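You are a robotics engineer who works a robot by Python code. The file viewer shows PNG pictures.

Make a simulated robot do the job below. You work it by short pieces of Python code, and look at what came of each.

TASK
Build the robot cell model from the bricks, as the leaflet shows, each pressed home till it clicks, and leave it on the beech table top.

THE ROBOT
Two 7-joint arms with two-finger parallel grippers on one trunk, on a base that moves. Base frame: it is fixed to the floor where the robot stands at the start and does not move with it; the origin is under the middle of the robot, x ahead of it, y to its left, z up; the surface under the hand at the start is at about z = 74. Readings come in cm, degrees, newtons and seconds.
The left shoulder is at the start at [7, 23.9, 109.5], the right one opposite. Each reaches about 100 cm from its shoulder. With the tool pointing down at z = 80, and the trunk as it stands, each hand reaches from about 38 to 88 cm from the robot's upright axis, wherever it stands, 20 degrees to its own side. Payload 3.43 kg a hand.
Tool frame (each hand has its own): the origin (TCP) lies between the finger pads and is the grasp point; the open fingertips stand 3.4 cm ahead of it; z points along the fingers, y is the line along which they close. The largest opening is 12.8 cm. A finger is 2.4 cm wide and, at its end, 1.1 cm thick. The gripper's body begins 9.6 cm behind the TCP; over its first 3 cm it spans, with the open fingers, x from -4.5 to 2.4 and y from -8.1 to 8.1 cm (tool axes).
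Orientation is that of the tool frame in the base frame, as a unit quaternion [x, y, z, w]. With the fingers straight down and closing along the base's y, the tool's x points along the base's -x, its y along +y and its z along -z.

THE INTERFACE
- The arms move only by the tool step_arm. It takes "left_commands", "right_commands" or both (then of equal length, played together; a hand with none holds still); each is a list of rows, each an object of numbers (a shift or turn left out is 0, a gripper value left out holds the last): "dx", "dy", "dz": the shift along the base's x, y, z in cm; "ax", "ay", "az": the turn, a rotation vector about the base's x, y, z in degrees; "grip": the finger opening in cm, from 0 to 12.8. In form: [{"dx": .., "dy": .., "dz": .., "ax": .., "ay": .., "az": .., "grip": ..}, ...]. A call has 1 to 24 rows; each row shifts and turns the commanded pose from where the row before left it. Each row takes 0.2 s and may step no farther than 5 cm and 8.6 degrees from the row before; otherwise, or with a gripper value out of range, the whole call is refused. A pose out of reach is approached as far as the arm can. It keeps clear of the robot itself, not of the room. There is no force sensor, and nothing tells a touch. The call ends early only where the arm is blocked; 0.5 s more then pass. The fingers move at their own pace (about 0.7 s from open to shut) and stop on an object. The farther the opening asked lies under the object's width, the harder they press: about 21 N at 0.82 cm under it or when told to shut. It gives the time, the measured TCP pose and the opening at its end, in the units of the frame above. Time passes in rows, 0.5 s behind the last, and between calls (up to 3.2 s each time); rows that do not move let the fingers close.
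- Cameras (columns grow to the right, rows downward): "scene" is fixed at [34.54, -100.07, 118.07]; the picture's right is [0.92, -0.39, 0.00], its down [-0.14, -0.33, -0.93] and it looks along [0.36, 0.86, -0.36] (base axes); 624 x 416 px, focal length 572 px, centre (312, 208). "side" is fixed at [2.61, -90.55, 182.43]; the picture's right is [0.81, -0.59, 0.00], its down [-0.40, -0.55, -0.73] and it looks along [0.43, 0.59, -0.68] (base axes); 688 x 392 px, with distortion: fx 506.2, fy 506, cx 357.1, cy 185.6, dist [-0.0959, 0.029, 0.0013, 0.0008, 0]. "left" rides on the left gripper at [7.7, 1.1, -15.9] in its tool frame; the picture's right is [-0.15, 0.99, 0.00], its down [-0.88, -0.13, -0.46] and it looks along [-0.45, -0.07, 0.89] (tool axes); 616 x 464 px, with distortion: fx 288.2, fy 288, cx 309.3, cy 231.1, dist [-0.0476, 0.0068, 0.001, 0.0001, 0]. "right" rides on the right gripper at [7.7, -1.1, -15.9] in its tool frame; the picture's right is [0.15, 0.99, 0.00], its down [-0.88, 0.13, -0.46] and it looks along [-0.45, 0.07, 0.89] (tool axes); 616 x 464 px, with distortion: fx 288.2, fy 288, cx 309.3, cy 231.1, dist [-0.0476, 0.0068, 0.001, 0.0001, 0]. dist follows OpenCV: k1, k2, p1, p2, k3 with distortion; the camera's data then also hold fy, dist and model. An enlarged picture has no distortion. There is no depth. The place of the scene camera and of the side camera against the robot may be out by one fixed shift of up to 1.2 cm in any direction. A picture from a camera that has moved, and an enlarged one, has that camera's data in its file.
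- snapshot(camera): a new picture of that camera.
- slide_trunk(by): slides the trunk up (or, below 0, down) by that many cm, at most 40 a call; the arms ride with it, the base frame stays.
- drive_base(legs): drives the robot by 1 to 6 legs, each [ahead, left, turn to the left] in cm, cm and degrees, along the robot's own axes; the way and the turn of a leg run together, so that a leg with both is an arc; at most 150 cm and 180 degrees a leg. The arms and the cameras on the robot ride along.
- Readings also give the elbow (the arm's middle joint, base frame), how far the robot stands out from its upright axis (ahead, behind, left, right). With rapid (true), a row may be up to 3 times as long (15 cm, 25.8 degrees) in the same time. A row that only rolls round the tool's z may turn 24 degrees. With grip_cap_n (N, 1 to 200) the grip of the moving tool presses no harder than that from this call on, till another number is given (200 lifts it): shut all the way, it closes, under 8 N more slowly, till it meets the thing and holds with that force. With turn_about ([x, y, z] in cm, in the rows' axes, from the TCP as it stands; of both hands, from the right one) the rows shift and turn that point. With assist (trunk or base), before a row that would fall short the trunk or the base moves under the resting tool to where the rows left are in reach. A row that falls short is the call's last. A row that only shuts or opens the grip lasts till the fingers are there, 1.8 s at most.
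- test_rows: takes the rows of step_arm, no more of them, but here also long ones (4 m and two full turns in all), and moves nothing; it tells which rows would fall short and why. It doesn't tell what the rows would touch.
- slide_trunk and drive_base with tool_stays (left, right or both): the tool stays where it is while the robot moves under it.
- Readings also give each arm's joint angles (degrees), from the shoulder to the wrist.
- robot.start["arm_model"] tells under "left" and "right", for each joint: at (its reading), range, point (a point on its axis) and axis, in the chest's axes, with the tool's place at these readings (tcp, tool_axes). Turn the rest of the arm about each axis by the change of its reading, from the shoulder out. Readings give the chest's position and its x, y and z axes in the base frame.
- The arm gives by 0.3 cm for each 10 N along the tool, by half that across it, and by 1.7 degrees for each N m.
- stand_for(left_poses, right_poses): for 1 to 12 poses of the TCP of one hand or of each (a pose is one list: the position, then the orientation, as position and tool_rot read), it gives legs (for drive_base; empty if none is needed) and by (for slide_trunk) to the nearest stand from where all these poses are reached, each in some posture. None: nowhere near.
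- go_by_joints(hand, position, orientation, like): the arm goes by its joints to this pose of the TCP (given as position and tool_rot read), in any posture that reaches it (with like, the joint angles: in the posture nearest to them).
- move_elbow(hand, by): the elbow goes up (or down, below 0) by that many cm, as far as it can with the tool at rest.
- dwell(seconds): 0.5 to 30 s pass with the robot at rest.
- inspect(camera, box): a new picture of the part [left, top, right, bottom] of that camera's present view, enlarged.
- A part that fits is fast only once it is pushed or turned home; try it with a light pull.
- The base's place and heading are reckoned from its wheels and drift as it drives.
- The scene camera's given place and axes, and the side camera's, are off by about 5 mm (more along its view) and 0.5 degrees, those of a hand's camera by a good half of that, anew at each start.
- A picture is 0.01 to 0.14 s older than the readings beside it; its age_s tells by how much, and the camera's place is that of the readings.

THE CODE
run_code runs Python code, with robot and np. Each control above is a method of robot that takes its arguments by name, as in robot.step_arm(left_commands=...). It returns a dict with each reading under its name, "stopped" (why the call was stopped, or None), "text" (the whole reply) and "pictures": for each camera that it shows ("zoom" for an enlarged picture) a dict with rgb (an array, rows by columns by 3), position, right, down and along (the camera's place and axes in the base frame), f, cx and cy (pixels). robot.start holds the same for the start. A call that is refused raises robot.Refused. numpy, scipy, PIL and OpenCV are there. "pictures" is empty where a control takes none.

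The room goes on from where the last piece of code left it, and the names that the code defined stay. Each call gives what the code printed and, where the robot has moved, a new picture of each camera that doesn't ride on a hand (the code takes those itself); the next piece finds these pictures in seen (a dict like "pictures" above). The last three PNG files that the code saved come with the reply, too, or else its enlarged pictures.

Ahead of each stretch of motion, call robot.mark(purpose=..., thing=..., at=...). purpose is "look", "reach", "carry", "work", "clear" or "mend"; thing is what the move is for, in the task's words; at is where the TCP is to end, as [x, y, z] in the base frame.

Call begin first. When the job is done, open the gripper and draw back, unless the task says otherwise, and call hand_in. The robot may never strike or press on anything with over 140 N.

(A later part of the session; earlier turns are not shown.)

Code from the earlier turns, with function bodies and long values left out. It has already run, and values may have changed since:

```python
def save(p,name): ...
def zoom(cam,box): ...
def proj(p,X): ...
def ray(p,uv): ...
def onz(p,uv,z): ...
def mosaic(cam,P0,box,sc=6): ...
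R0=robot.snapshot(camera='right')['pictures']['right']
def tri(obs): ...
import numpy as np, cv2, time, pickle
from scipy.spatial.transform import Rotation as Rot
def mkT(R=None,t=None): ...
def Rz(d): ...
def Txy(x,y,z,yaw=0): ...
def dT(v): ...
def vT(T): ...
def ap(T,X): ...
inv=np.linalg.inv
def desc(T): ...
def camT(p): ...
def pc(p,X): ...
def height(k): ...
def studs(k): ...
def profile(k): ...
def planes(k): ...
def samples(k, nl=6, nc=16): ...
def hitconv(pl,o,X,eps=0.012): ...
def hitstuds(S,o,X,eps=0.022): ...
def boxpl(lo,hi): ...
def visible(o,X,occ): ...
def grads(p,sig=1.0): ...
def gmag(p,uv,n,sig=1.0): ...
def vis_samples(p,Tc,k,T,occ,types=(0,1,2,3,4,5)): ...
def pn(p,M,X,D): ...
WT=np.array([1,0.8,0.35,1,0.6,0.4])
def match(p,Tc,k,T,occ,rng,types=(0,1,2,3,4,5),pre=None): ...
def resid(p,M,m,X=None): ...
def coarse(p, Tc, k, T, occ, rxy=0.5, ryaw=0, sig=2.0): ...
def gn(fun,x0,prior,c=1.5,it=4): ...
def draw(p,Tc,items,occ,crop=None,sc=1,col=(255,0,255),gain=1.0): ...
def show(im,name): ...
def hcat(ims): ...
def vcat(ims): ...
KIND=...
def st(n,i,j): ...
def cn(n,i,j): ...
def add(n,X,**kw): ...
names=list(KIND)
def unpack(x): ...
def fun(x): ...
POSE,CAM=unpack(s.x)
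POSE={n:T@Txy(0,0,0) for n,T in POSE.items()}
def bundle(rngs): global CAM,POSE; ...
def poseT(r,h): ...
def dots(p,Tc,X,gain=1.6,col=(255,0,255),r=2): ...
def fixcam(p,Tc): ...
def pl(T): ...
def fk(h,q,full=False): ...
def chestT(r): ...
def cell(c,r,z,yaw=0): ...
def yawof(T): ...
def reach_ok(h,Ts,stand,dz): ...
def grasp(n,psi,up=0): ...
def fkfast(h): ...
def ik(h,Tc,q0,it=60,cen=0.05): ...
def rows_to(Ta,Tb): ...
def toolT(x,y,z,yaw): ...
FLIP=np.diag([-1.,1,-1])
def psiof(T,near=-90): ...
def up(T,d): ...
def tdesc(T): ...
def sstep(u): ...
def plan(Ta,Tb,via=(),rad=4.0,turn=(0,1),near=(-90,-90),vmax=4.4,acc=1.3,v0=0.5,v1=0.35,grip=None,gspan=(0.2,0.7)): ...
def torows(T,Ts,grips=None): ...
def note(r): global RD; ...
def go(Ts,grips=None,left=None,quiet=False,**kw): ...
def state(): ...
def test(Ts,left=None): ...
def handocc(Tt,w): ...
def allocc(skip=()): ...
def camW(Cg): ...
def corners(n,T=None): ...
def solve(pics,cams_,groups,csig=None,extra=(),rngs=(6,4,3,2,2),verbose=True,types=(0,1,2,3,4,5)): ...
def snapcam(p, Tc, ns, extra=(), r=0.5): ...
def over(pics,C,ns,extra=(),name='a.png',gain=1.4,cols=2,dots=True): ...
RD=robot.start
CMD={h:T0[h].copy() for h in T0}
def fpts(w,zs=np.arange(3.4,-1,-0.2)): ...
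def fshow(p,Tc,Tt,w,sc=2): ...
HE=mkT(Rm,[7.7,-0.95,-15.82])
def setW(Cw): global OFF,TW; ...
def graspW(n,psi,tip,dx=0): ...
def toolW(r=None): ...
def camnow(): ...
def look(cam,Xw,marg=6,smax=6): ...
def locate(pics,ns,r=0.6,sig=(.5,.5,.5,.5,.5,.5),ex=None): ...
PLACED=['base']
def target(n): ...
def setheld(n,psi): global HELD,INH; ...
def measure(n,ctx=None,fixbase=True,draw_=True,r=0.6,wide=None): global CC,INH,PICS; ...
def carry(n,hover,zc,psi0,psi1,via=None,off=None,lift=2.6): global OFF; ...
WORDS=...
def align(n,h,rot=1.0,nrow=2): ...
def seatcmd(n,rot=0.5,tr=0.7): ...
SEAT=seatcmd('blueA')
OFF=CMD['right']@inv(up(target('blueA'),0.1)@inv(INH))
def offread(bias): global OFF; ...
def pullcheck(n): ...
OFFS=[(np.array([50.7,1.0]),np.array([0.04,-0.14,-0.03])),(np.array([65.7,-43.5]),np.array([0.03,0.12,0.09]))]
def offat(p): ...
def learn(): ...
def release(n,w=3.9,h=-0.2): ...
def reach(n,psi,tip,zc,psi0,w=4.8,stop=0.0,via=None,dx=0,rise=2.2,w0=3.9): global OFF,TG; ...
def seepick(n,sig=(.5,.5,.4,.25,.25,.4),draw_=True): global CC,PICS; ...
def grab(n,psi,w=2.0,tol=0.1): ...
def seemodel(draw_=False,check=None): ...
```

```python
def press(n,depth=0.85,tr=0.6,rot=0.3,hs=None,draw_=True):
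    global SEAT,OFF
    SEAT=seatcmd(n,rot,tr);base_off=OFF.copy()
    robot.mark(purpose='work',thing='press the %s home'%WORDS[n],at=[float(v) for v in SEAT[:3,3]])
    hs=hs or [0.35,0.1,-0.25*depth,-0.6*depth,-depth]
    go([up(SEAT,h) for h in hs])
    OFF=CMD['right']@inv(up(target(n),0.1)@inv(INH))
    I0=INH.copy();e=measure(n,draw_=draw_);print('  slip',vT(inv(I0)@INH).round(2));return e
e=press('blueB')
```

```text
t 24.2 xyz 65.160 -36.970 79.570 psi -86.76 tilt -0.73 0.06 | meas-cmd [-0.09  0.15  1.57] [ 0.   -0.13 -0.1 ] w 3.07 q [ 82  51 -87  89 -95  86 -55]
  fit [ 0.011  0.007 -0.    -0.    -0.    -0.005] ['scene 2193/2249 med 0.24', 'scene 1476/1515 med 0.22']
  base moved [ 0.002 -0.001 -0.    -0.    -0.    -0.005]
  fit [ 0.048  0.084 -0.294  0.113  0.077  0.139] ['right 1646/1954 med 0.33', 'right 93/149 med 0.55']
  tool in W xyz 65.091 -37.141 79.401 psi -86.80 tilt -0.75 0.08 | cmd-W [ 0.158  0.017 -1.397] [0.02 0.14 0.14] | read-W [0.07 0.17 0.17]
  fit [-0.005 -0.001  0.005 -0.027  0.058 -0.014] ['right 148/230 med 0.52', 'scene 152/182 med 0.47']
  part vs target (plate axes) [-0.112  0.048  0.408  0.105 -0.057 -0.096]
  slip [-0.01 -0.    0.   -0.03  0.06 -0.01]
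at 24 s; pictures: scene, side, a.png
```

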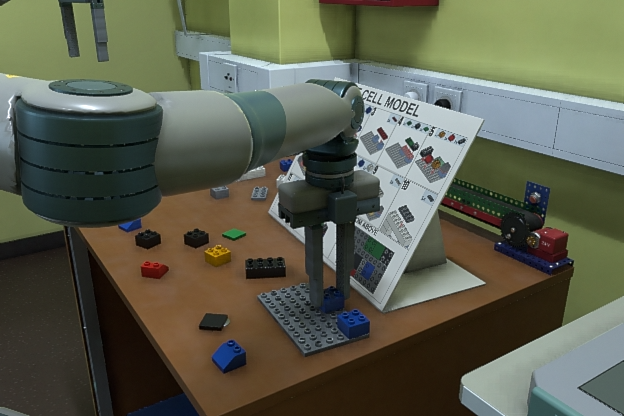

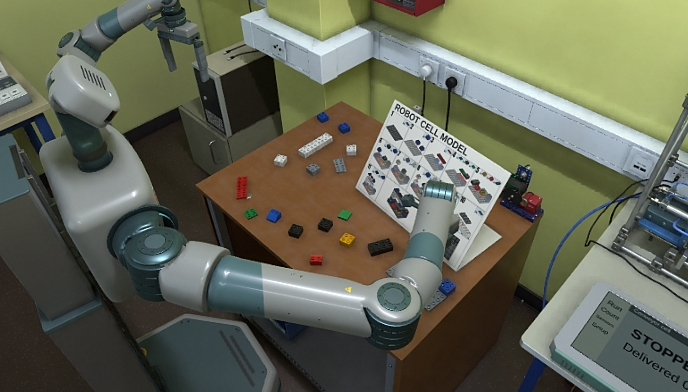

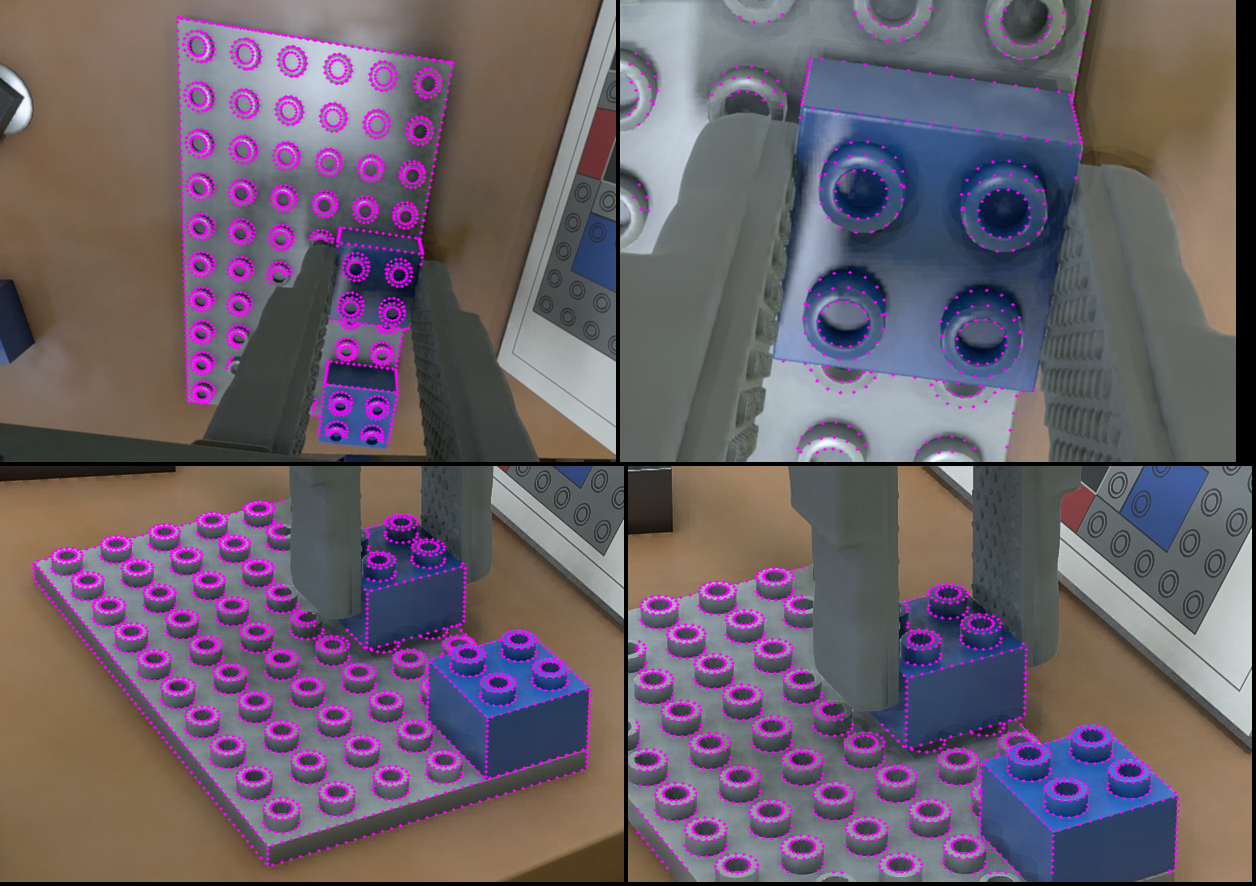

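```python
robot.mark(purpose='mend',thing='centre the blue 2x2 brick on its studs',at=[float(v) for v in up(SEAT,0.5)[:3,3]])
Tn=Txy(0.06,-0.02,0.52)@SEAT
go([up(SEAT,0.0),Tn,Tn])
OFF=CMD['right']@inv(up(target('blueB'),0.47)@inv(INH))
e=measure('blueB',draw_=False);show(PICS[3]['rgb'][::2,::2],'a.png')
```

```text
t 25.2 xyz 65.450 -37.150 79.720 psi -86.76 tilt -0.49 0.15 | meas-cmd [ 0.14 -0.01  0.35] [-0.09  0.11 -0.1 ] w 3.07 q [ 82  51 -87  89 -95  86 -55]
  fit [ 0.015  0.006 -0.     0.    -0.    -0.081] ['scene 2221/2278 med 0.24', 'scene 1485/1526 med 0.21']
  base moved [ 0.087 -0.048 -0.     0.    -0.    -0.081]
  fit [ 0.012  0.02  -0.15   0.047 -0.123 -0.03 ] ['right 1706/2009 med 0.33', 'right 96/154 med 0.58']
  tool in W xyz 65.239 -37.217 79.608 psi -86.73 tilt -0.57 0.17 | cmd-W [ 0.07   0.073 -0.234] [ 0.1  -0.04  0.08] | read-W [0.21 0.07 0.11]
  fit [ 0.007  0.    -0.004  0.162 -0.143  0.028] ['right 162/230 med 0.50', 'scene 154/181 med 0.41']
  part vs target (plate axes) [-0.064  0.011  0.611  0.192 -0.014  0.08 ]
at 25 s; pictures: scene, side, a.png
```

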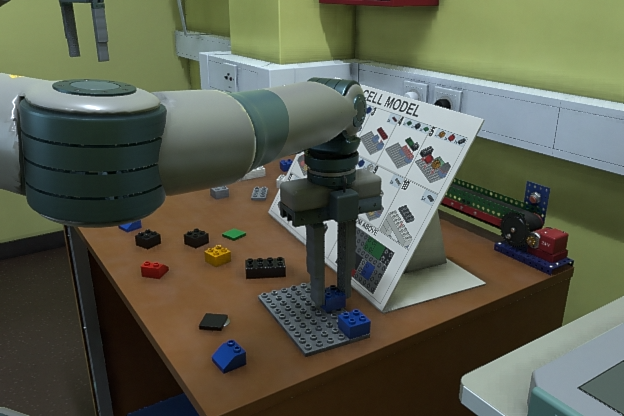

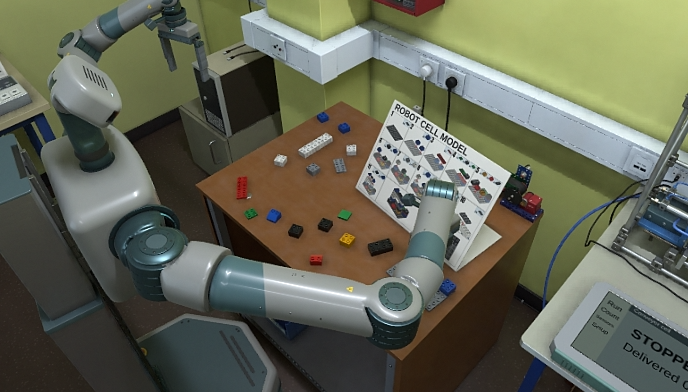

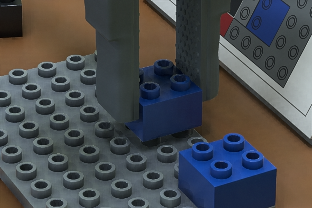

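```python
e=measure('blueB',draw_=False);show(PICS[3]['rgb'][::2,::2],'a.png')
```

```text
fit [ 0.008  0.008 -0.    -0.    -0.     0.002] ['scene 2225/2300 med 0.23', 'scene 1469/1519 med 0.22']
  base moved [-0.001  0.001 -0.    -0.    -0.     0.002]
  fit [-0.016  0.009  0.019  0.017 -0.066 -0.025] ['right 1720/2005 med 0.33', 'right 93/139 med 0.54']
  tool in W xyz 65.248 -37.219 79.596 psi -86.74 tilt -0.50 0.16 | cmd-W [ 0.062  0.075 -0.221] [ 0.1  -0.11  0.08] | read-W [0.2  0.07 0.12]
  fit [-0.001  0.002  0.013 -0.01  -0.02  -0.027] ['right 157/230 med 0.47', 'scene 153/181 med 0.45']
  part vs target (plate axes) [-0.061  0.01   0.612  0.188  0.038  0.043]
at 25 s; pictures: a.png
```

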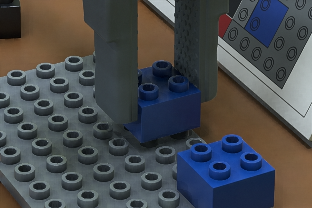

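```python
def enter(n,h=0.27,tr=1.0,rot=0.0,draw_=False):
    global SEAT,OFF
    h0=vT(inv(target(n))@POSE[n])[2];SEAT=seatcmd(n,rot,tr)
    robot.mark(purpose='carry',thing=WORDS[n],at=[float(v) for v in SEAT[:3,3]])
    hs=[max(0.46,0.5*(h0+0.45)),0.43,h] if h0>0.6 else [max(h0-0.03,0.42),h]
    c0=CMD['right'][:3,3].copy();w0=TW[:3,3].copy()
    go([up(SEAT,x) for x in hs]);e=measure(n,draw_=draw_)
    print('  asked',(CMD['right'][:3,3]-c0).round(3),'got',(TW[:3,3]-w0).round(3))
    if not draw_: show(PICS[3]['rgb'],'a.png')
    return e
e=enter('blueB')
```

```text
t 26.0 xyz 65.380 -37.000 79.320 psi -86.76 tilt -0.57 0.23 | meas-cmd [0.01 0.15 0.29] [-0.16  0.03 -0.1 ] w 3.07 q [ 82  51 -87  89 -95  86 -55]
  fit [-0.012 -0.02  -0.    -0.    -0.    -0.06 ] ['scene 2204/2270 med 0.23', 'scene 1473/1509 med 0.22']
  base moved [-0.016  0.055 -0.    -0.    -0.    -0.06 ]
  fit [ 0.018  0.008 -0.098 -0.005 -0.029  0.006] ['right 1746/1995 med 0.33', 'right 104/135 med 0.56']
  tool in W xyz 65.288 -37.159 79.344 psi -86.76 tilt -0.47 0.17 | cmd-W [ 0.085  0.01  -0.312] [ 0.11 -0.13  0.1 ] | read-W [ 0.09  0.16 -0.02]
  fit [-0.002 -0.002 -0.003 -0.036  0.014 -0.011] ['right 161/230 med 0.47', 'scene 157/181 med 0.40']
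  part vs target (plate axes) [-0.006  0.013  0.357  0.143  0.074  0.073]
  asked [ 0.063 -0.005 -0.342] got [ 0.04   0.06  -0.251]
at 26 s; pictures: scene, side, a.png
```

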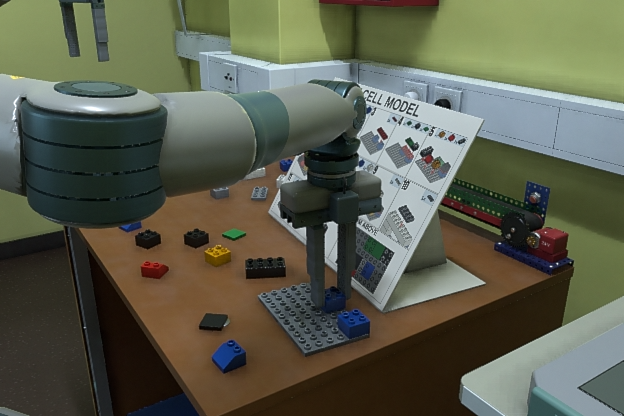

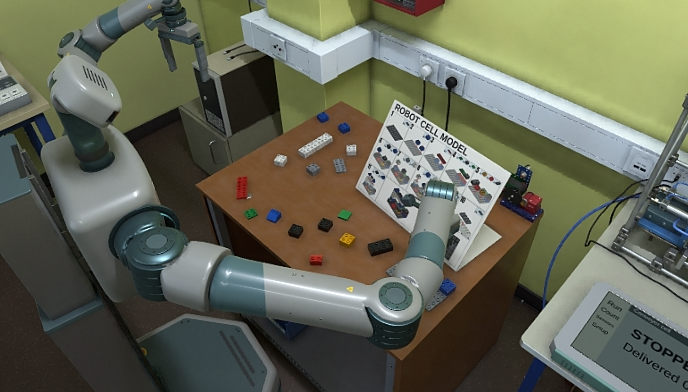

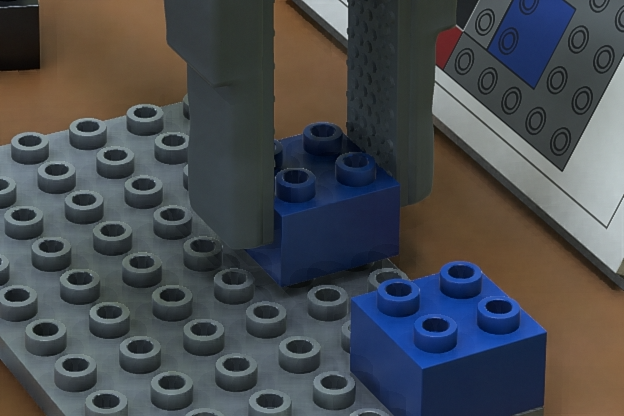

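```python
def push(n,depth=0.85,draw_=False,hs=None):
    global OFF
    robot.mark(purpose='work',thing='press the %s home'%WORDS[n],at=[float(v) for v in SEAT[:3,3]])
    go([up(SEAT,h) for h in (hs or(0.0,-0.5*depth,-depth))])
    OFF=CMD['right']@inv(up(target(n),0.05)@inv(INH))
    I0=INH.copy();e=measure(n,draw_=draw_);print('  slip',vT(inv(I0)@INH).round(2))
    if not draw_: show(PICS[3]['rgb'],'a.png')
    return e
def pull(n,h=0.2):
    global OFF
    robot.mark(purpose='work',thing='light pull on the %s'%WORDS[n],at=[float(v) for v in up(SEAT,h)[:3,3]])
    go([up(SEAT,x) for x in(-0.2,h)]);OFF=CMD['right']@inv(up(target(n),h)@inv(INH))
    ps=look('scene',np.vstack([corners(m) for m in PLACED]+[corners(n)]),marg=3,smax=5);ps2=look('scene',np.vstack([corners(n),corners(n,target(n))]))
    keep={m:POSE[m].copy() for m in PLACED+[n]};ex=handocc(toolW(),RD['right_width']+0.1);C=dict(scene=CAM['scene'])
    Fr=target(n);POSE[n]=Fr.copy();al=PLACED+[n];best=None
    for z0 in(0.0,0.15,0.3,0.45):
        for m in al: POSE[m]=up(Fr if m==n else keep[m],z0)
        occ=allocc()+ex;sc=0
        for m in PLACED:
            i,X,D,Y=vis_samples(ps2,C['scene'],KIND[m],POSE[m],occ)
            if len(i): u,nn=pn(ps2,inv(C['scene'])@POSE[m],X,D);sc+=(np.sqrt(gmag(ps2,u[:,None],nn[:,None],2.0))[:,0]*WT[Y]).sum()
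        if best is None or sc>best[0]: best=(sc,z0)
    for m in al: POSE[m]=up(Fr if m==n else keep[m],best[1])
    solve([ps,ps2],C,[(PLACED,Fr,np.array([.1,.1,.3,2,2,.5]))],extra=ex,rngs=(7,5,3,2,2))
    lift=vT(inv(Fr)@target(n));POSE[n]=target(n)
    solve([ps2],C,[([n],POSE[n],np.array([.005,.005,.3,.2,.2,.2]))],extra=ex,rngs=(8,5,3,2))
    gap=vT(inv(target(n))@POSE[n])[2]
    print('  PULL: model lifted under the part by %.3f, part above its seat %.3f'%(lift[2],gap))
    over([ps,ps2],C,al,ex,name='b.png',dots=False);POSE.update(keep);return lift[2],gap
e=push('blueB')
if abs(e[2])<0.04: pull('blueB')
```

```text
t 27.0 xyz 65.410 -36.930 79.170 psi -86.84 tilt -0.57 0.23 | meas-cmd [0.04 0.22 1.26] [-0.16  0.03 -0.18] w 3.07 q [ 82  50 -87  88 -96  86 -56]
  fit [ 0.008 -0.011 -0.    -0.    -0.     0.002] ['scene 2186/2243 med 0.25', 'scene 1484/1522 med 0.23']
  base moved [ 0.003  0.023 -0.    -0.    -0.     0.002]
  fit [-0.03  -0.033  0.04   0.035  0.009 -0.034] ['right 1719/2001 med 0.33', 'right 98/131 med 0.51']
  tool in W xyz 65.285 -37.130 78.987 psi -86.80 tilt -0.54 0.28 | cmd-W [ 0.088 -0.019 -1.075] [ 0.22 -0.06  0.14] | read-W [0.13 0.2  0.18]
  fit [ 0.003  0.009  0.007  0.134 -0.012  0.094] ['right 158/230 med 0.47', 'scene 149/177 med 0.43']
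  part vs target (plate axes) [-0.001  0.02   0.007  0.167  0.001  0.127]
  slip [ 0.    0.01  0.01  0.13 -0.01  0.09]
t 27.8 xyz 65.530 -37.020 79.070 psi -86.76 tilt -0.49 0.15 | meas-cmd [0.16 0.13 0.11] [-0.09  0.11 -0.1 ] w 3.07 q [ 82  51 -87  88 -96  86 -55]
  fit [ 0.115  0.032  0.036  0.112 -0.026  0.066] ['scene 2173/2237 med 0.23', 'scene 1526/1558 med 0.21']
  fit [-0.002  0.001  0.009 -0.036 -0.078 -0.034] ['scene 161/183 med 0.41']
  PULL: model lifted under the part by 0.036, part above its seat 0.009
at 28 s; pictures: scene, side, a.png, b.png
```

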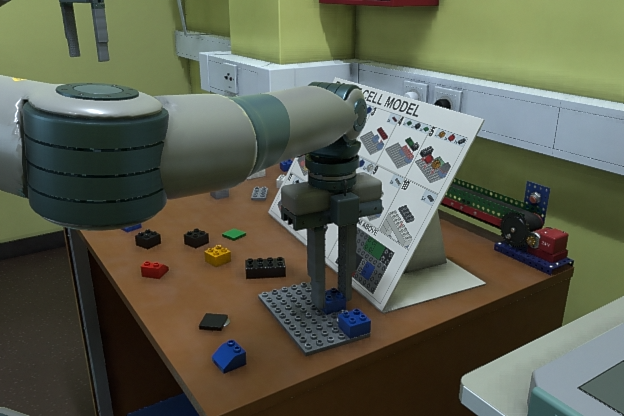

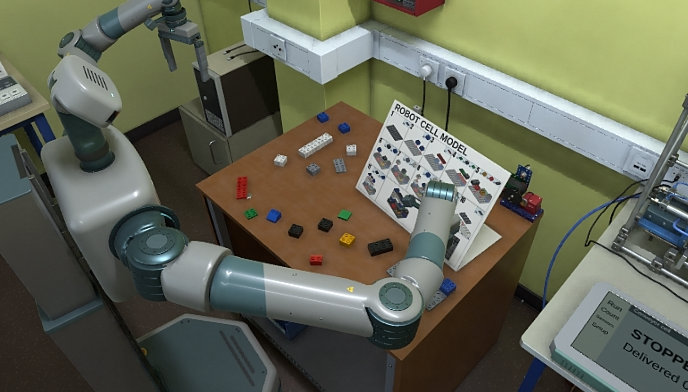

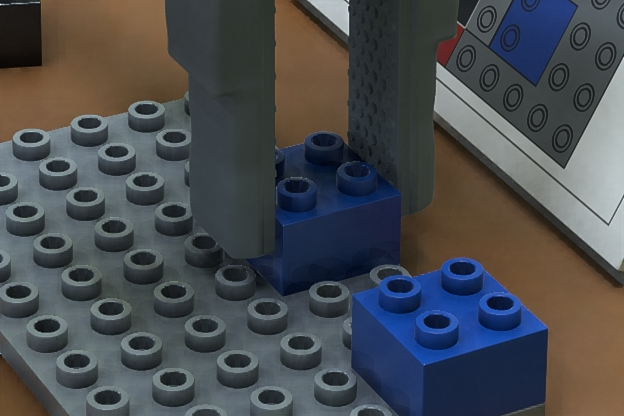

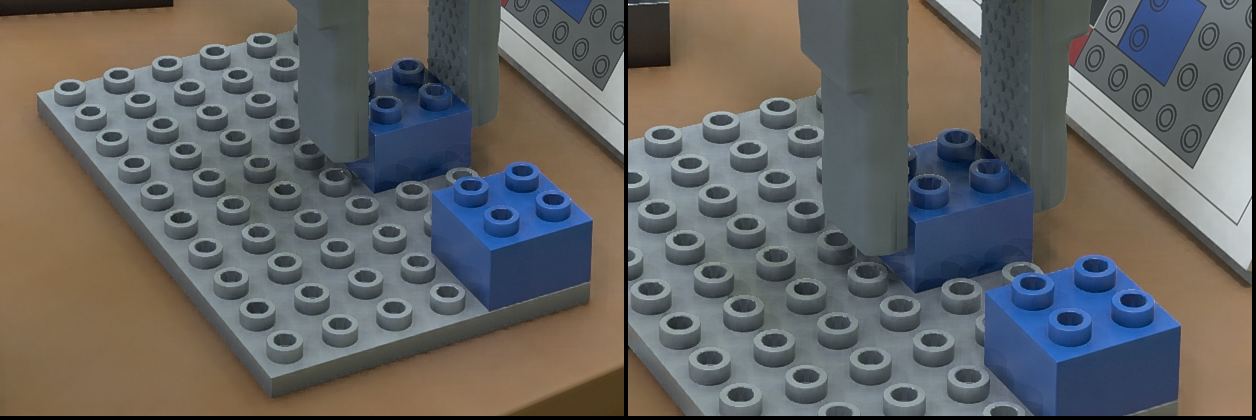

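```python
import inspect as _i
def pull(n,h=0.3,rows=None):
    global OFF
    robot.mark(purpose='work',thing='light pull on the %s'%WORDS[n],at=[float(v) for v in up(SEAT,h)[:3,3]])
    go([up(SEAT,x) for x in(rows or(-0.2,h))]);OFF=CMD['right']@inv(up(target(n),h)@inv(INH))
    return pullsee(n)
def pullsee(n):
    ps=look('scene',np.vstack([corners(m) for m in PLACED]+[corners(n)]),marg=4,smax=5);ps2=look('scene',np.vstack([corners(n),corners(n,target(n))]))
    keep={m:POSE[m].copy() for m in PLACED+[n]};ex=handocc(toolW(),RD['right_width']+0.1);C=dict(scene=CAM['scene'])
    Fr=target(n);POSE[n]=Fr.copy();al=PLACED+[n];best=None;occ=allocc()+ex;Xs=[];Ns=[];Ws=[]
    for m in PLACED:
        i,X,D,Y=vis_samples(ps2,C['scene'],KIND[m],POSE[m],occ)
        if len(i): Ns.append(pn(ps2,inv(C['scene'])@POSE[m],X,D)[1]);Xs.append(ap(POSE[m],X));Ws.append(WT[Y])
    Xs=np.vstack(Xs);Ns=np.vstack(Ns);Ws=np.concatenate(Ws);j=np.random.RandomState(0).permutation(len(Xs))[:500];Xs,Ns,Ws=Xs[j],Ns[j],Ws[j]
    S=np.array([a*C['scene'][:3,0]+[0,0,z] for a in np.arange(-.3,.31,.04) for z in np.arange(-.1,.7,.04)])
    sc=(np.sqrt(gmag(ps2,pc(ps2,ap(inv(C['scene']),Xs[None]+S[:,None])),np.repeat(Ns[None],len(S),0),1.0))*Ws).mean(1);d=S[sc.argmax()]
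    for m in al: POSE[m]=Txy(*d)@(Fr if m==n else keep[m])
    solve([ps,ps2],C,[(PLACED,Fr,np.array([.03,.03,.3,2,2,.5]))],extra=ex,rngs=(6,4,3,2,2),verbose=False)
    lift=vT(inv(Fr)@target(n));POSE[n]=target(n)
    solve([ps2],C,[([n],POSE[n],np.array([.005,.005,.3,.2,.2,.2]))],extra=ex,rngs=(8,5,3,2))
    gap=vT(inv(target(n))@POSE[n])[2]
    print('  PULL: model lifted under the part by %.3f, part above its seat %.3f'%(lift[2],gap),lift.round(2))
    over([ps,ps2],C,al,ex,name='b.png',dots=False);POSE.update(keep);return lift[2],gap
pull('blueB',0.38,rows=[0.38])
```

```text
t 28.3 xyz 65.520 -37.110 79.280 psi -86.76 tilt -0.49 0.15 | meas-cmd [0.15 0.04 0.14] [-0.09  0.11 -0.1 ] w 3.07 q [ 82  51 -87  89 -96  86 -55]
  fit [-0.002  0.001  0.009 -0.032 -0.072 -0.033] ['scene 157/180 med 0.43']
  PULL: model lifted under the part by 0.168, part above its seat 0.009 [ 0.04 -0.01  0.17  0.12 -0.06  0.05]
at 28 s; pictures: scene, side, b.png
```

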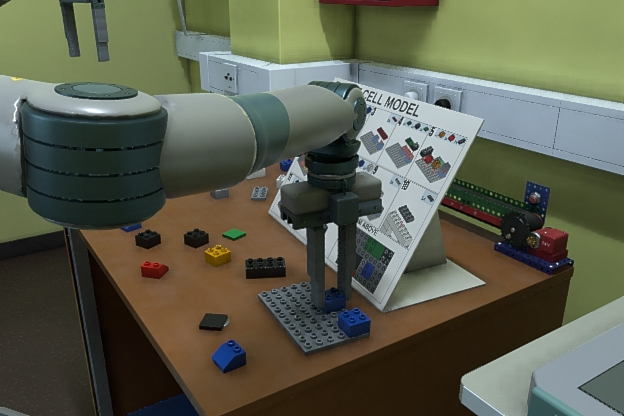

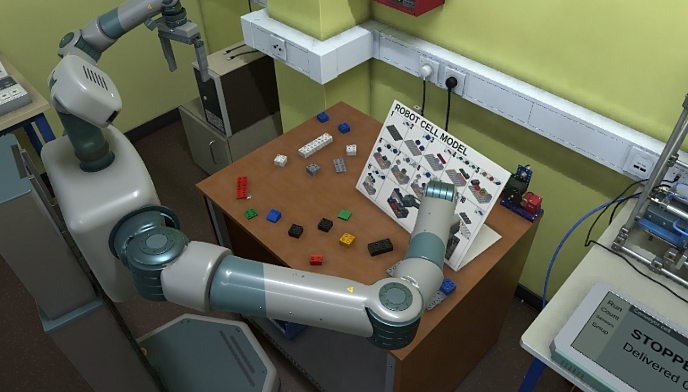

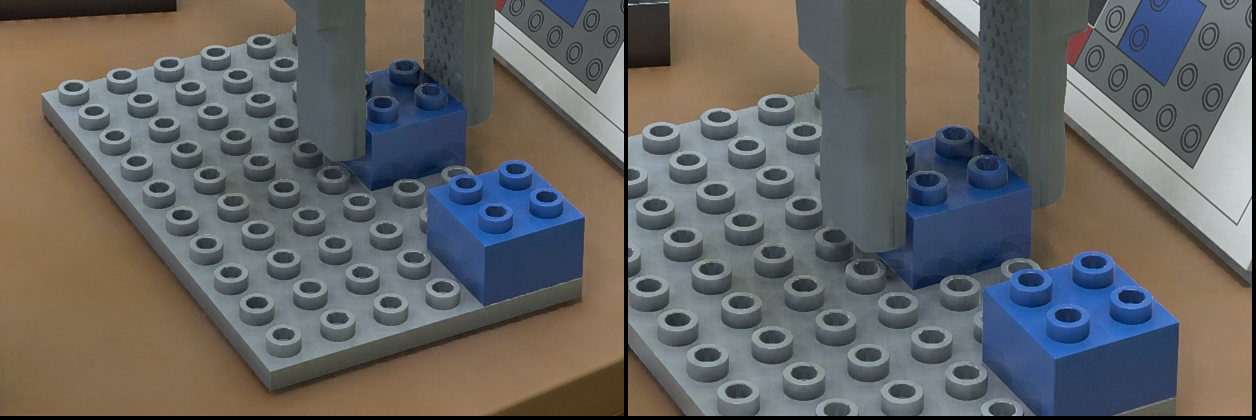

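```python
release('blueB',h=-0.05)
reach('redP',-117.7,0.15,83.5,-86,w=4.4,stop=0.9)
seemodel(check='blueB')
def seepick(n,sig=(.5,.5,.4,.25,.25,.4),draw_=True,rad=20,refit=None):
    global PICS,CC
    loose=[m for m in names if m not in PLACED];d={m:np.linalg.norm(POSE[m][:2,3]-POSE[n][:2,3]) for m in names};Pc=fixcam(R0,camnow())
    ns=[m for m in names if d[m]<rad and (proj(Pc,POSE[m][:3,3])[1]<285) and (m in loose or m=='base')]
    pw=look('right',np.vstack([corners(m) for m in ns]),marg=5);pb=look('right',corners(n),marg=4);ps=look('scene',corners(n))
    PICS=[pw,pb,ps];CC=locate([pb,pw],ns,sig=sig)
    if refit is not None:
        solve([pb,pw,ps],CC,[([n],POSE[n],np.array(refit,float))],extra=handocc(TW,RD['right_width']),rngs=(8,5,3,2,2));print('  ',n,desc(POSE[n]))
    print('  used',ns,'| tool vs grasp (tool axes)',vT(inv(TG)@TW).round(2));learn()
    if draw_: over(PICS,CC,names,handocc(TW,RD['right_width']),cols=3)
seepick('redP',rad=24,refit=[.1,.1,.05,1,1,1])
```

```text
t 33.4 xyz 41.220 22.740 78.600 psi -117.99 tilt -2.46 1.86 | meas-cmd [0.34 0.28 0.14] [-0.3   0.24 -0.27] w 4.33 q [  81  -15  -93   93 -101   93   46]
  base moved [-0.002 -0.044  0.056] xyz 62.085 -37.264 74.048 yaw 3.48 tilt(nx,ny) -0.00 0.00
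  fit [-0.001  0.001  0.006  0.054 -0.179 -0.058] ['scene 253/264 med 0.28', 'scene 257/264 med 0.27']
  fit [ 0.001 -0.022 -0.    -0.247 -0.146  0.126] ['right 539/615 med 0.32', 'right 929/1059 med 0.28']
  tool in W xyz 40.948 22.589 78.581 psi -117.92 tilt -2.56 1.76 | cmd-W [-0.071 -0.129 -0.121] [ 0.2  -0.15  0.19] | read-W [0.27 0.15 0.02]
  fit [ 0.001  0.002  0.005  0.076 -0.118 -0.009] ['right 538/614 med 0.32', 'right 524/614 med 0.30', 'scene 395/489 med 0.41']
   redP xyz 40.909 22.429 74.157 yaw -27.74 tilt(nx,ny) -2.85 1.54
  used ['redP', 'grey', 'whiteA'] | tool vs grasp (tool axes) [ 0.15  0.2  -0.87  0.04 -0.26  0.18]
at 33 s; pictures: scene, side, a.png
```

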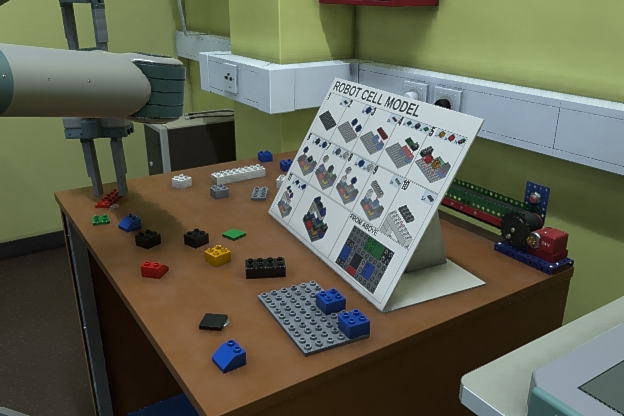

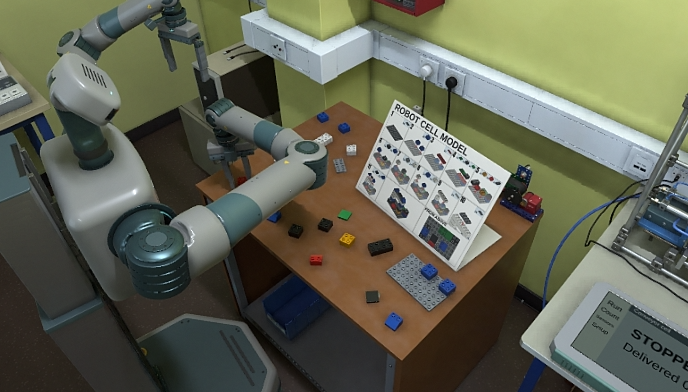

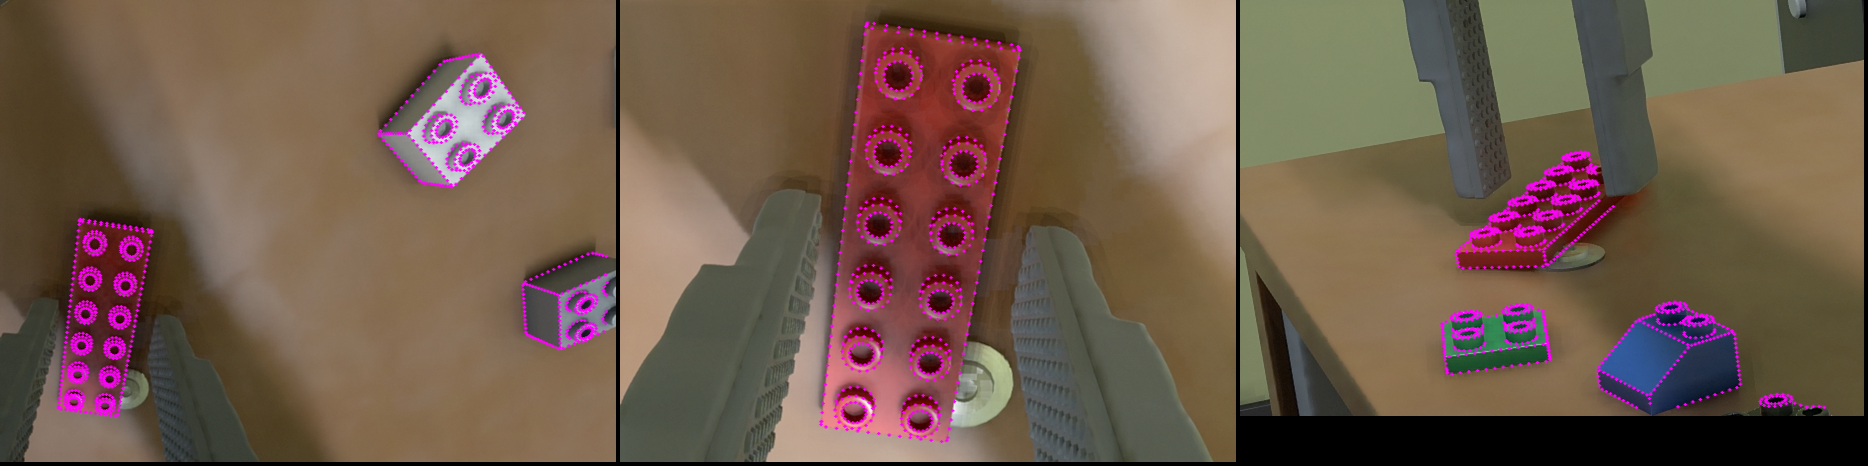

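```python
def descend(n,psi,tip,dx=0,**kw):
    global TG
    TG=graspW(n,psi,tip,dx);Tb=OFF@TG;dz=CMD['right'][2,3]-Tb[2,3]
    go([up(Tb,dz*.5),up(Tb,dz*.15),Tb]);seepick(n,**kw);return vT(inv(TG)@TW)
e=descend('redP',-117.7,0.12,rad=24)
```

```text
t 34.3 xyz 40.650 22.650 77.980 psi -117.42 tilt -3.11 1.59 | meas-cmd [-0.02  0.25  0.43] [-0.27 -0.11  0.13] w 4.33 q [  80  -15  -94   94 -102   92   46]
  fit [ 0.014  0.006 -0.102  0.148  0.4   -0.127] ['right 573/652 med 0.35', 'right 915/1043 med 0.27']
  tool in W xyz 40.543 22.523 77.768 psi -117.44 tilt -3.18 1.50 | cmd-W [ 0.123 -0.126 -0.217] [ 0.17  0.18 -0.11] | read-W [0.11 0.13 0.21]
  used ['redP', 'grey', 'whiteA'] | tool vs grasp (tool axes) [-0.09 -0.16 -0.11 -0.27  0.19 -0.29]
at 34 s; pictures: scene, side, a.png
```

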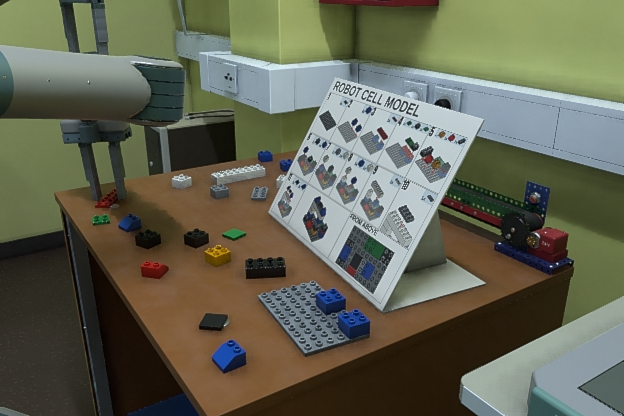

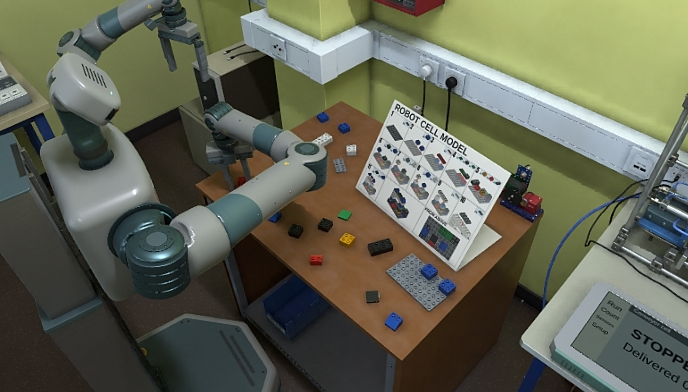

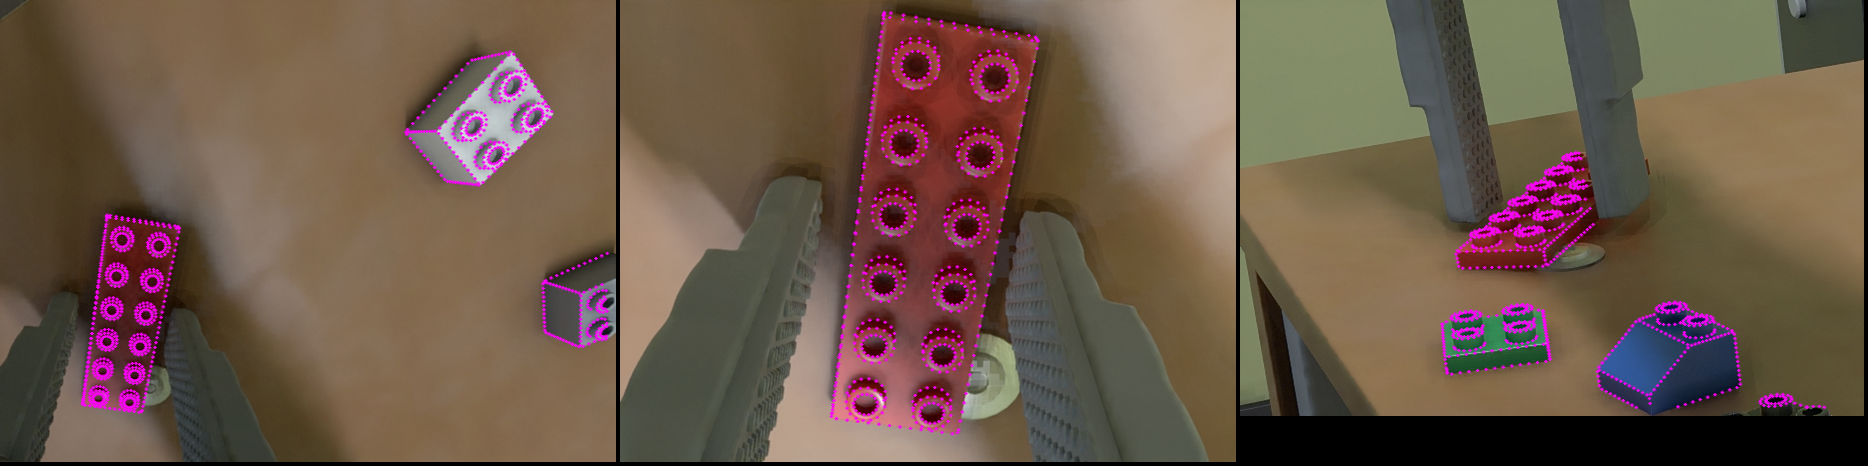

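```python
def grab(n,psi,w=2.0,tol=0.1,gain=0.7):
    global OFF
    e=vT(inv(TG)@TW)
    if np.abs(e[:3]).max()>tol:
        d=(TG[:3,3]-TW[:3,3])*np.array([gain,gain,1]);Tb=Txy(*d)@CMD['right'];go([Tb,Tb],grips=[None,w])
    else: go([CMD['right'].copy()],grips=[w])
    Tt=toolW();L=inv(Tt)@POSE[n];k=round(np.degrees(np.arctan2((FLIP@L[:3,:3])[1,0],(FLIP@L[:3,:3])[0,0]))/90)*90
    a=Rot.from_matrix(L[:3,:3]@(FLIP@Rz(k)).T).as_rotvec()
    POSE[n]=Tt@mkT(Rot.from_rotvec([0.005,a[1],0]).as_matrix()@FLIP@Rz(k),[L[0,3],-0.034,L[2,3]-0.015])
    setheld(n,psi)
def inhand(n,name='a.png'):
    """pose of the held part from the hand camera alone"""
    global INH
    Tt=toolW();POSE[n]=Tt@INH;pb=look('right',corners(n),marg=4);ex=handocc(Tt,RD['right_width']+0.1);C=dict(right=Tt@HE)
    d=snapcam(pb,C['right'],[n],ex,r=0.25);POSE[n]=Txy(*d)@POSE[n]
    solve([pb],C,[([n],POSE[n],np.array([.1,.1,.15,1.5,1.5,1]))],extra=ex,rngs=(8,5,3,2,2));INH=inv(Tt)@POSE[n]
    k=round(np.degrees(np.arctan2((FLIP@INH[:3,:3])[1,0],(FLIP@INH[:3,:3])[0,0]))/90)*90
    print('  in hand',vT(INH@inv(mkT(FLIP@Rz(k)))).round(3),'tips above bottom %.2f'%(INH[2,3]-3.4))
    if name: over([pb],C,[n],ex,name=name)
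grab('redP',-86)
inhand('redP')
```

```text
t 34.9 xyz 40.760 22.760 77.740 psi -117.42 tilt -3.11 1.59 | meas-cmd [-0.04  0.36  0.29] [-0.27 -0.11  0.13] w 3.09 q [  80  -15  -94   93 -102   92   46]
  held redP tool psi at target -86.5
  fit [-0.035  0.005  0.047 -0.372  1.984 -0.67 ] ['right 532/615 med 0.35']
  in hand [ 0.006 -0.049  3.463  2.27  -0.565  0.673] tips above bottom 0.06
at 35 s; pictures: scene, side, a.png
```

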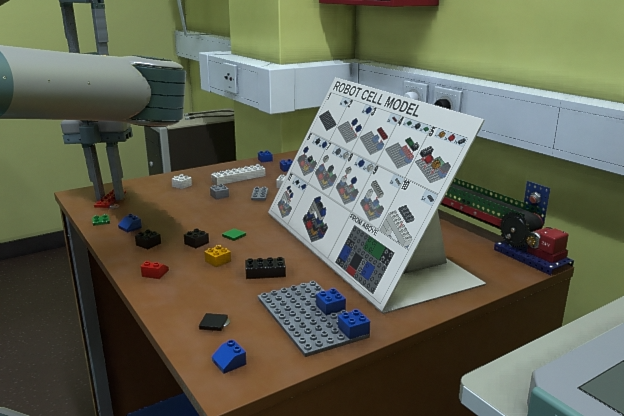

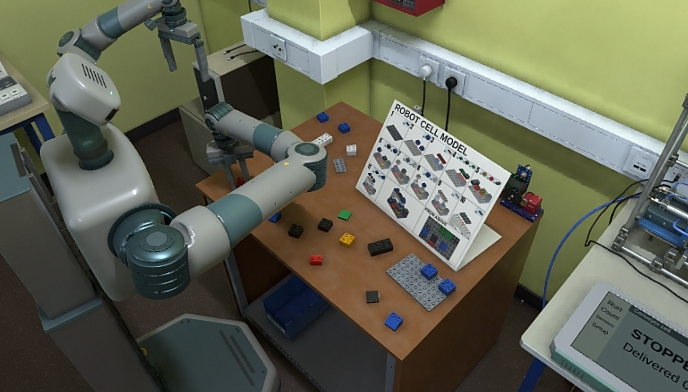

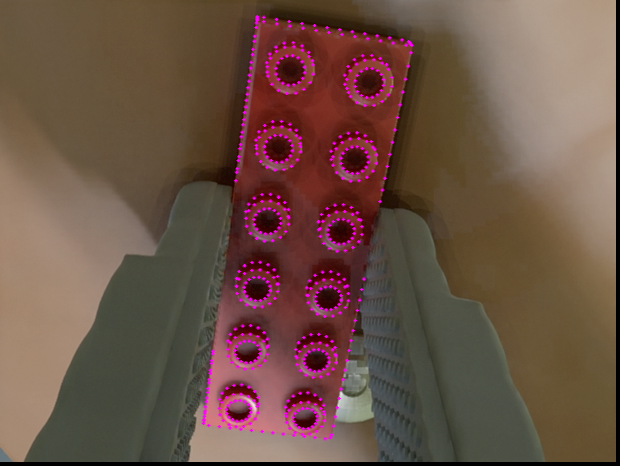

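```python
OFFP=np.array([0.03,0.07,-0.08])
carry('redP',0.35,83.5,-117,-86,off=OFFP)
e=measure('redP')
print(vT(INH@inv(mkT(FLIP@Rz(90)))))
```

```text
t 39.6 xyz 65.480 -40.150 81.000 psi -85.87 tilt -2.25 -0.57 | meas-cmd [0.06 0.09 0.25] [-0.15 -0.02 -0.02] w 3.09 q [ 83  54 -86  88 -95  86 -60]
  fit [-0.001  0.    -0.     0.    -0.    -0.014] ['scene 2178/2282 med 0.25', 'scene 1176/1253 med 0.25']
  base moved [-0.001  0.    -0.     0.    -0.    -0.014]
  fit [-0.025 -0.026  0.035  0.011 -0.285 -0.077] ['right 1510/2000 med 0.49', 'right 557/678 med 0.43']
  tool in W xyz 65.480 -40.267 80.789 psi -85.90 tilt -1.94 -0.66 | cmd-W [-0.062  0.027 -0.038] [ 0.05 -0.29  0.06] | read-W [0.   0.12 0.21]
  fit [ 0.001  0.015  0.015 -0.043 -0.289  0.046] ['right 512/618 med 0.42', 'scene 343/414 med 0.44']
  part vs target (plate axes) [ 0.079  0.05   0.733 -0.076 -0.     0.002]
[ 0.022 -0.048  3.448  1.982 -0.609  0.625]
at 40 s; pictures: scene, side, a.png
```

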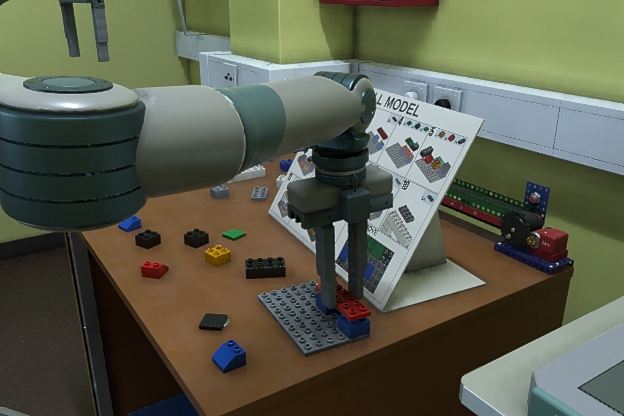

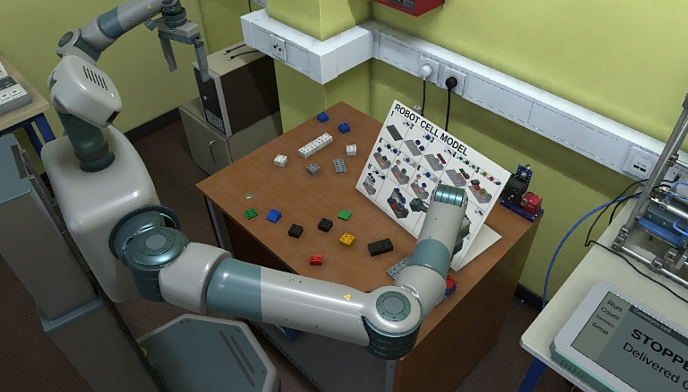

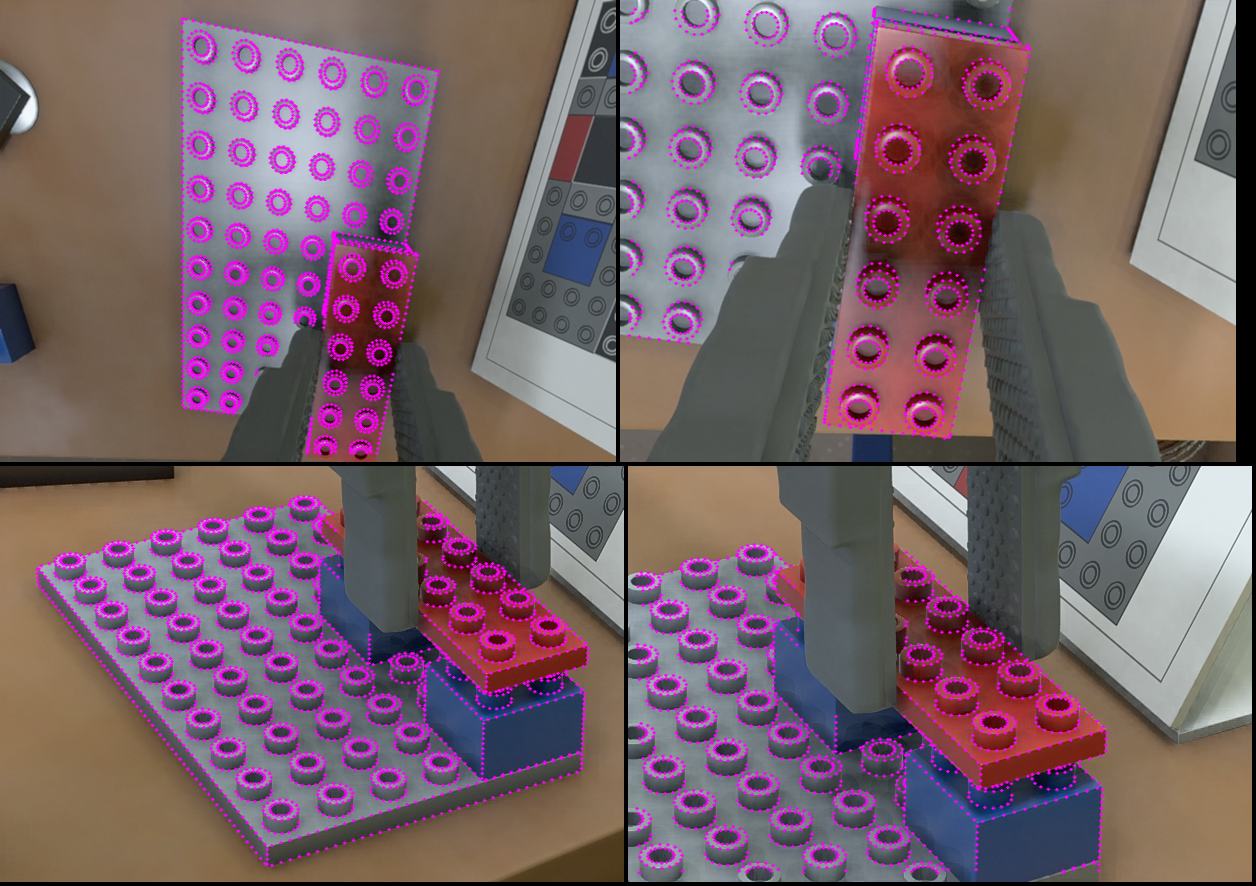

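```python
e=enter('redP',tr=0.5)
```

```text
t 40.4 xyz 65.420 -40.140 80.640 psi -85.87 tilt -2.25 -0.57 | meas-cmd [0.04 0.13 0.35] [-0.15 -0.02 -0.02] w 3.09 q [ 83  54 -87  88 -95  85 -60]
  fit [ 0.007  0.007 -0.     0.    -0.     0.007] ['scene 2148/2243 med 0.23', 'scene 1186/1264 med 0.23']
  base moved [ 0.002  0.002 -0.     0.    -0.     0.007]
  fit [ 0.01   0.045 -0.136 -0.012  0.111  0.005] ['right 1532/2006 med 0.47', 'right 537/658 med 0.42']
  tool in W xyz 65.409 -40.303 80.467 psi -85.86 tilt -2.04 -0.67 | cmd-W [-0.025  0.036 -0.179] [ 0.04 -0.18  0.01] | read-W [0.01 0.16 0.17]
  fit [ 0.003 -0.004 -0.013 -0.018  0.113  0.066] ['right 521/616 med 0.40', 'scene 368/414 med 0.38']
  part vs target (plate axes) [ 0.014  0.013  0.398 -0.091  0.01   0.106]
  asked [-0.034 -0.027 -0.463] got [-0.071 -0.035 -0.322]
at 40 s; pictures: scene, side, a.png
```

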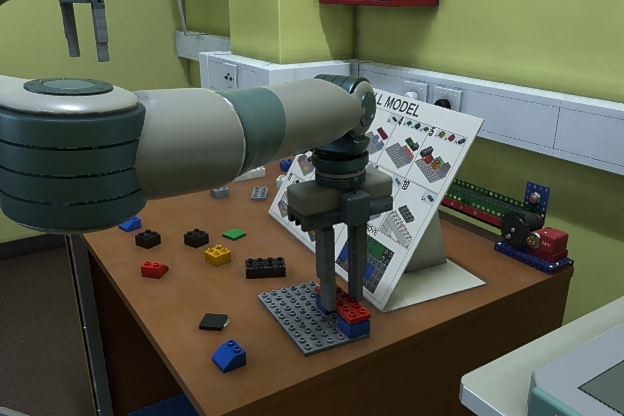

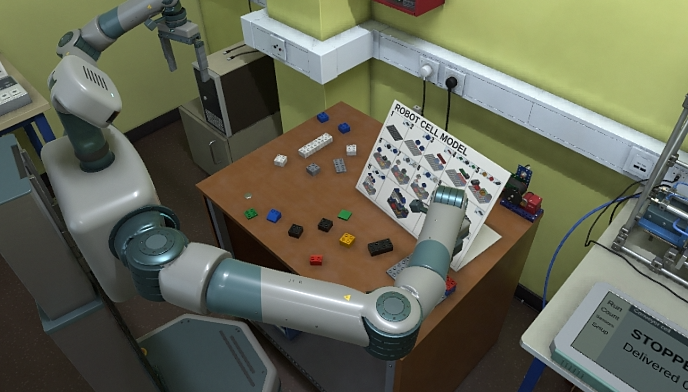

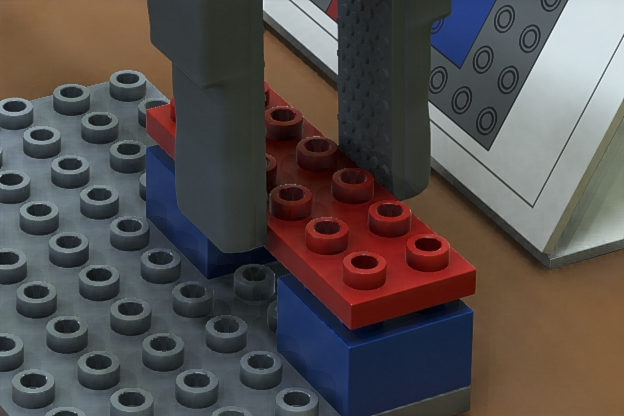

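```python
e=push('redP',hs=(0.1,-0.2,-0.7,-1.2),draw_=True)
```

```text
t 41.5 xyz 65.400 -40.120 80.220 psi -85.94 tilt -2.66 -0.34 | meas-cmd [0.02 0.15 1.4 ] [-0.37 -0.44 -0.11] w 3.11 q [ 83  54 -88  88 -96  84 -60]
  fit [ 0.015  0.008 -0.    -0.    -0.     0.184] ['scene 2124/2207 med 0.23', 'scene 1193/1266 med 0.24']
  base moved [ 0.014  0.047 -0.    -0.    -0.     0.184]
  fit [-0.019 -0.007  0.055 -0.419  0.258  0.099] ['right 1520/1969 med 0.48', 'right 498/599 med 0.41']
  tool in W xyz 65.407 -40.221 80.051 psi -85.95 tilt -2.41 -0.41 | cmd-W [-0.024 -0.046 -1.234] [0.3  0.18 0.11] | read-W [-0.01  0.1   0.17]
  fit [-0.002 -0.001  0.012  0.435  0.189  0.171] ['right 530/623 med 0.42', 'scene 376/421 med 0.34']
  part vs target (plate axes) [ 0.012  0.019 -0.005  0.064 -0.149 -0.001]
  slip [-0.   -0.    0.01  0.43  0.19  0.17]
at 41 s; pictures: scene, side, a.png
```

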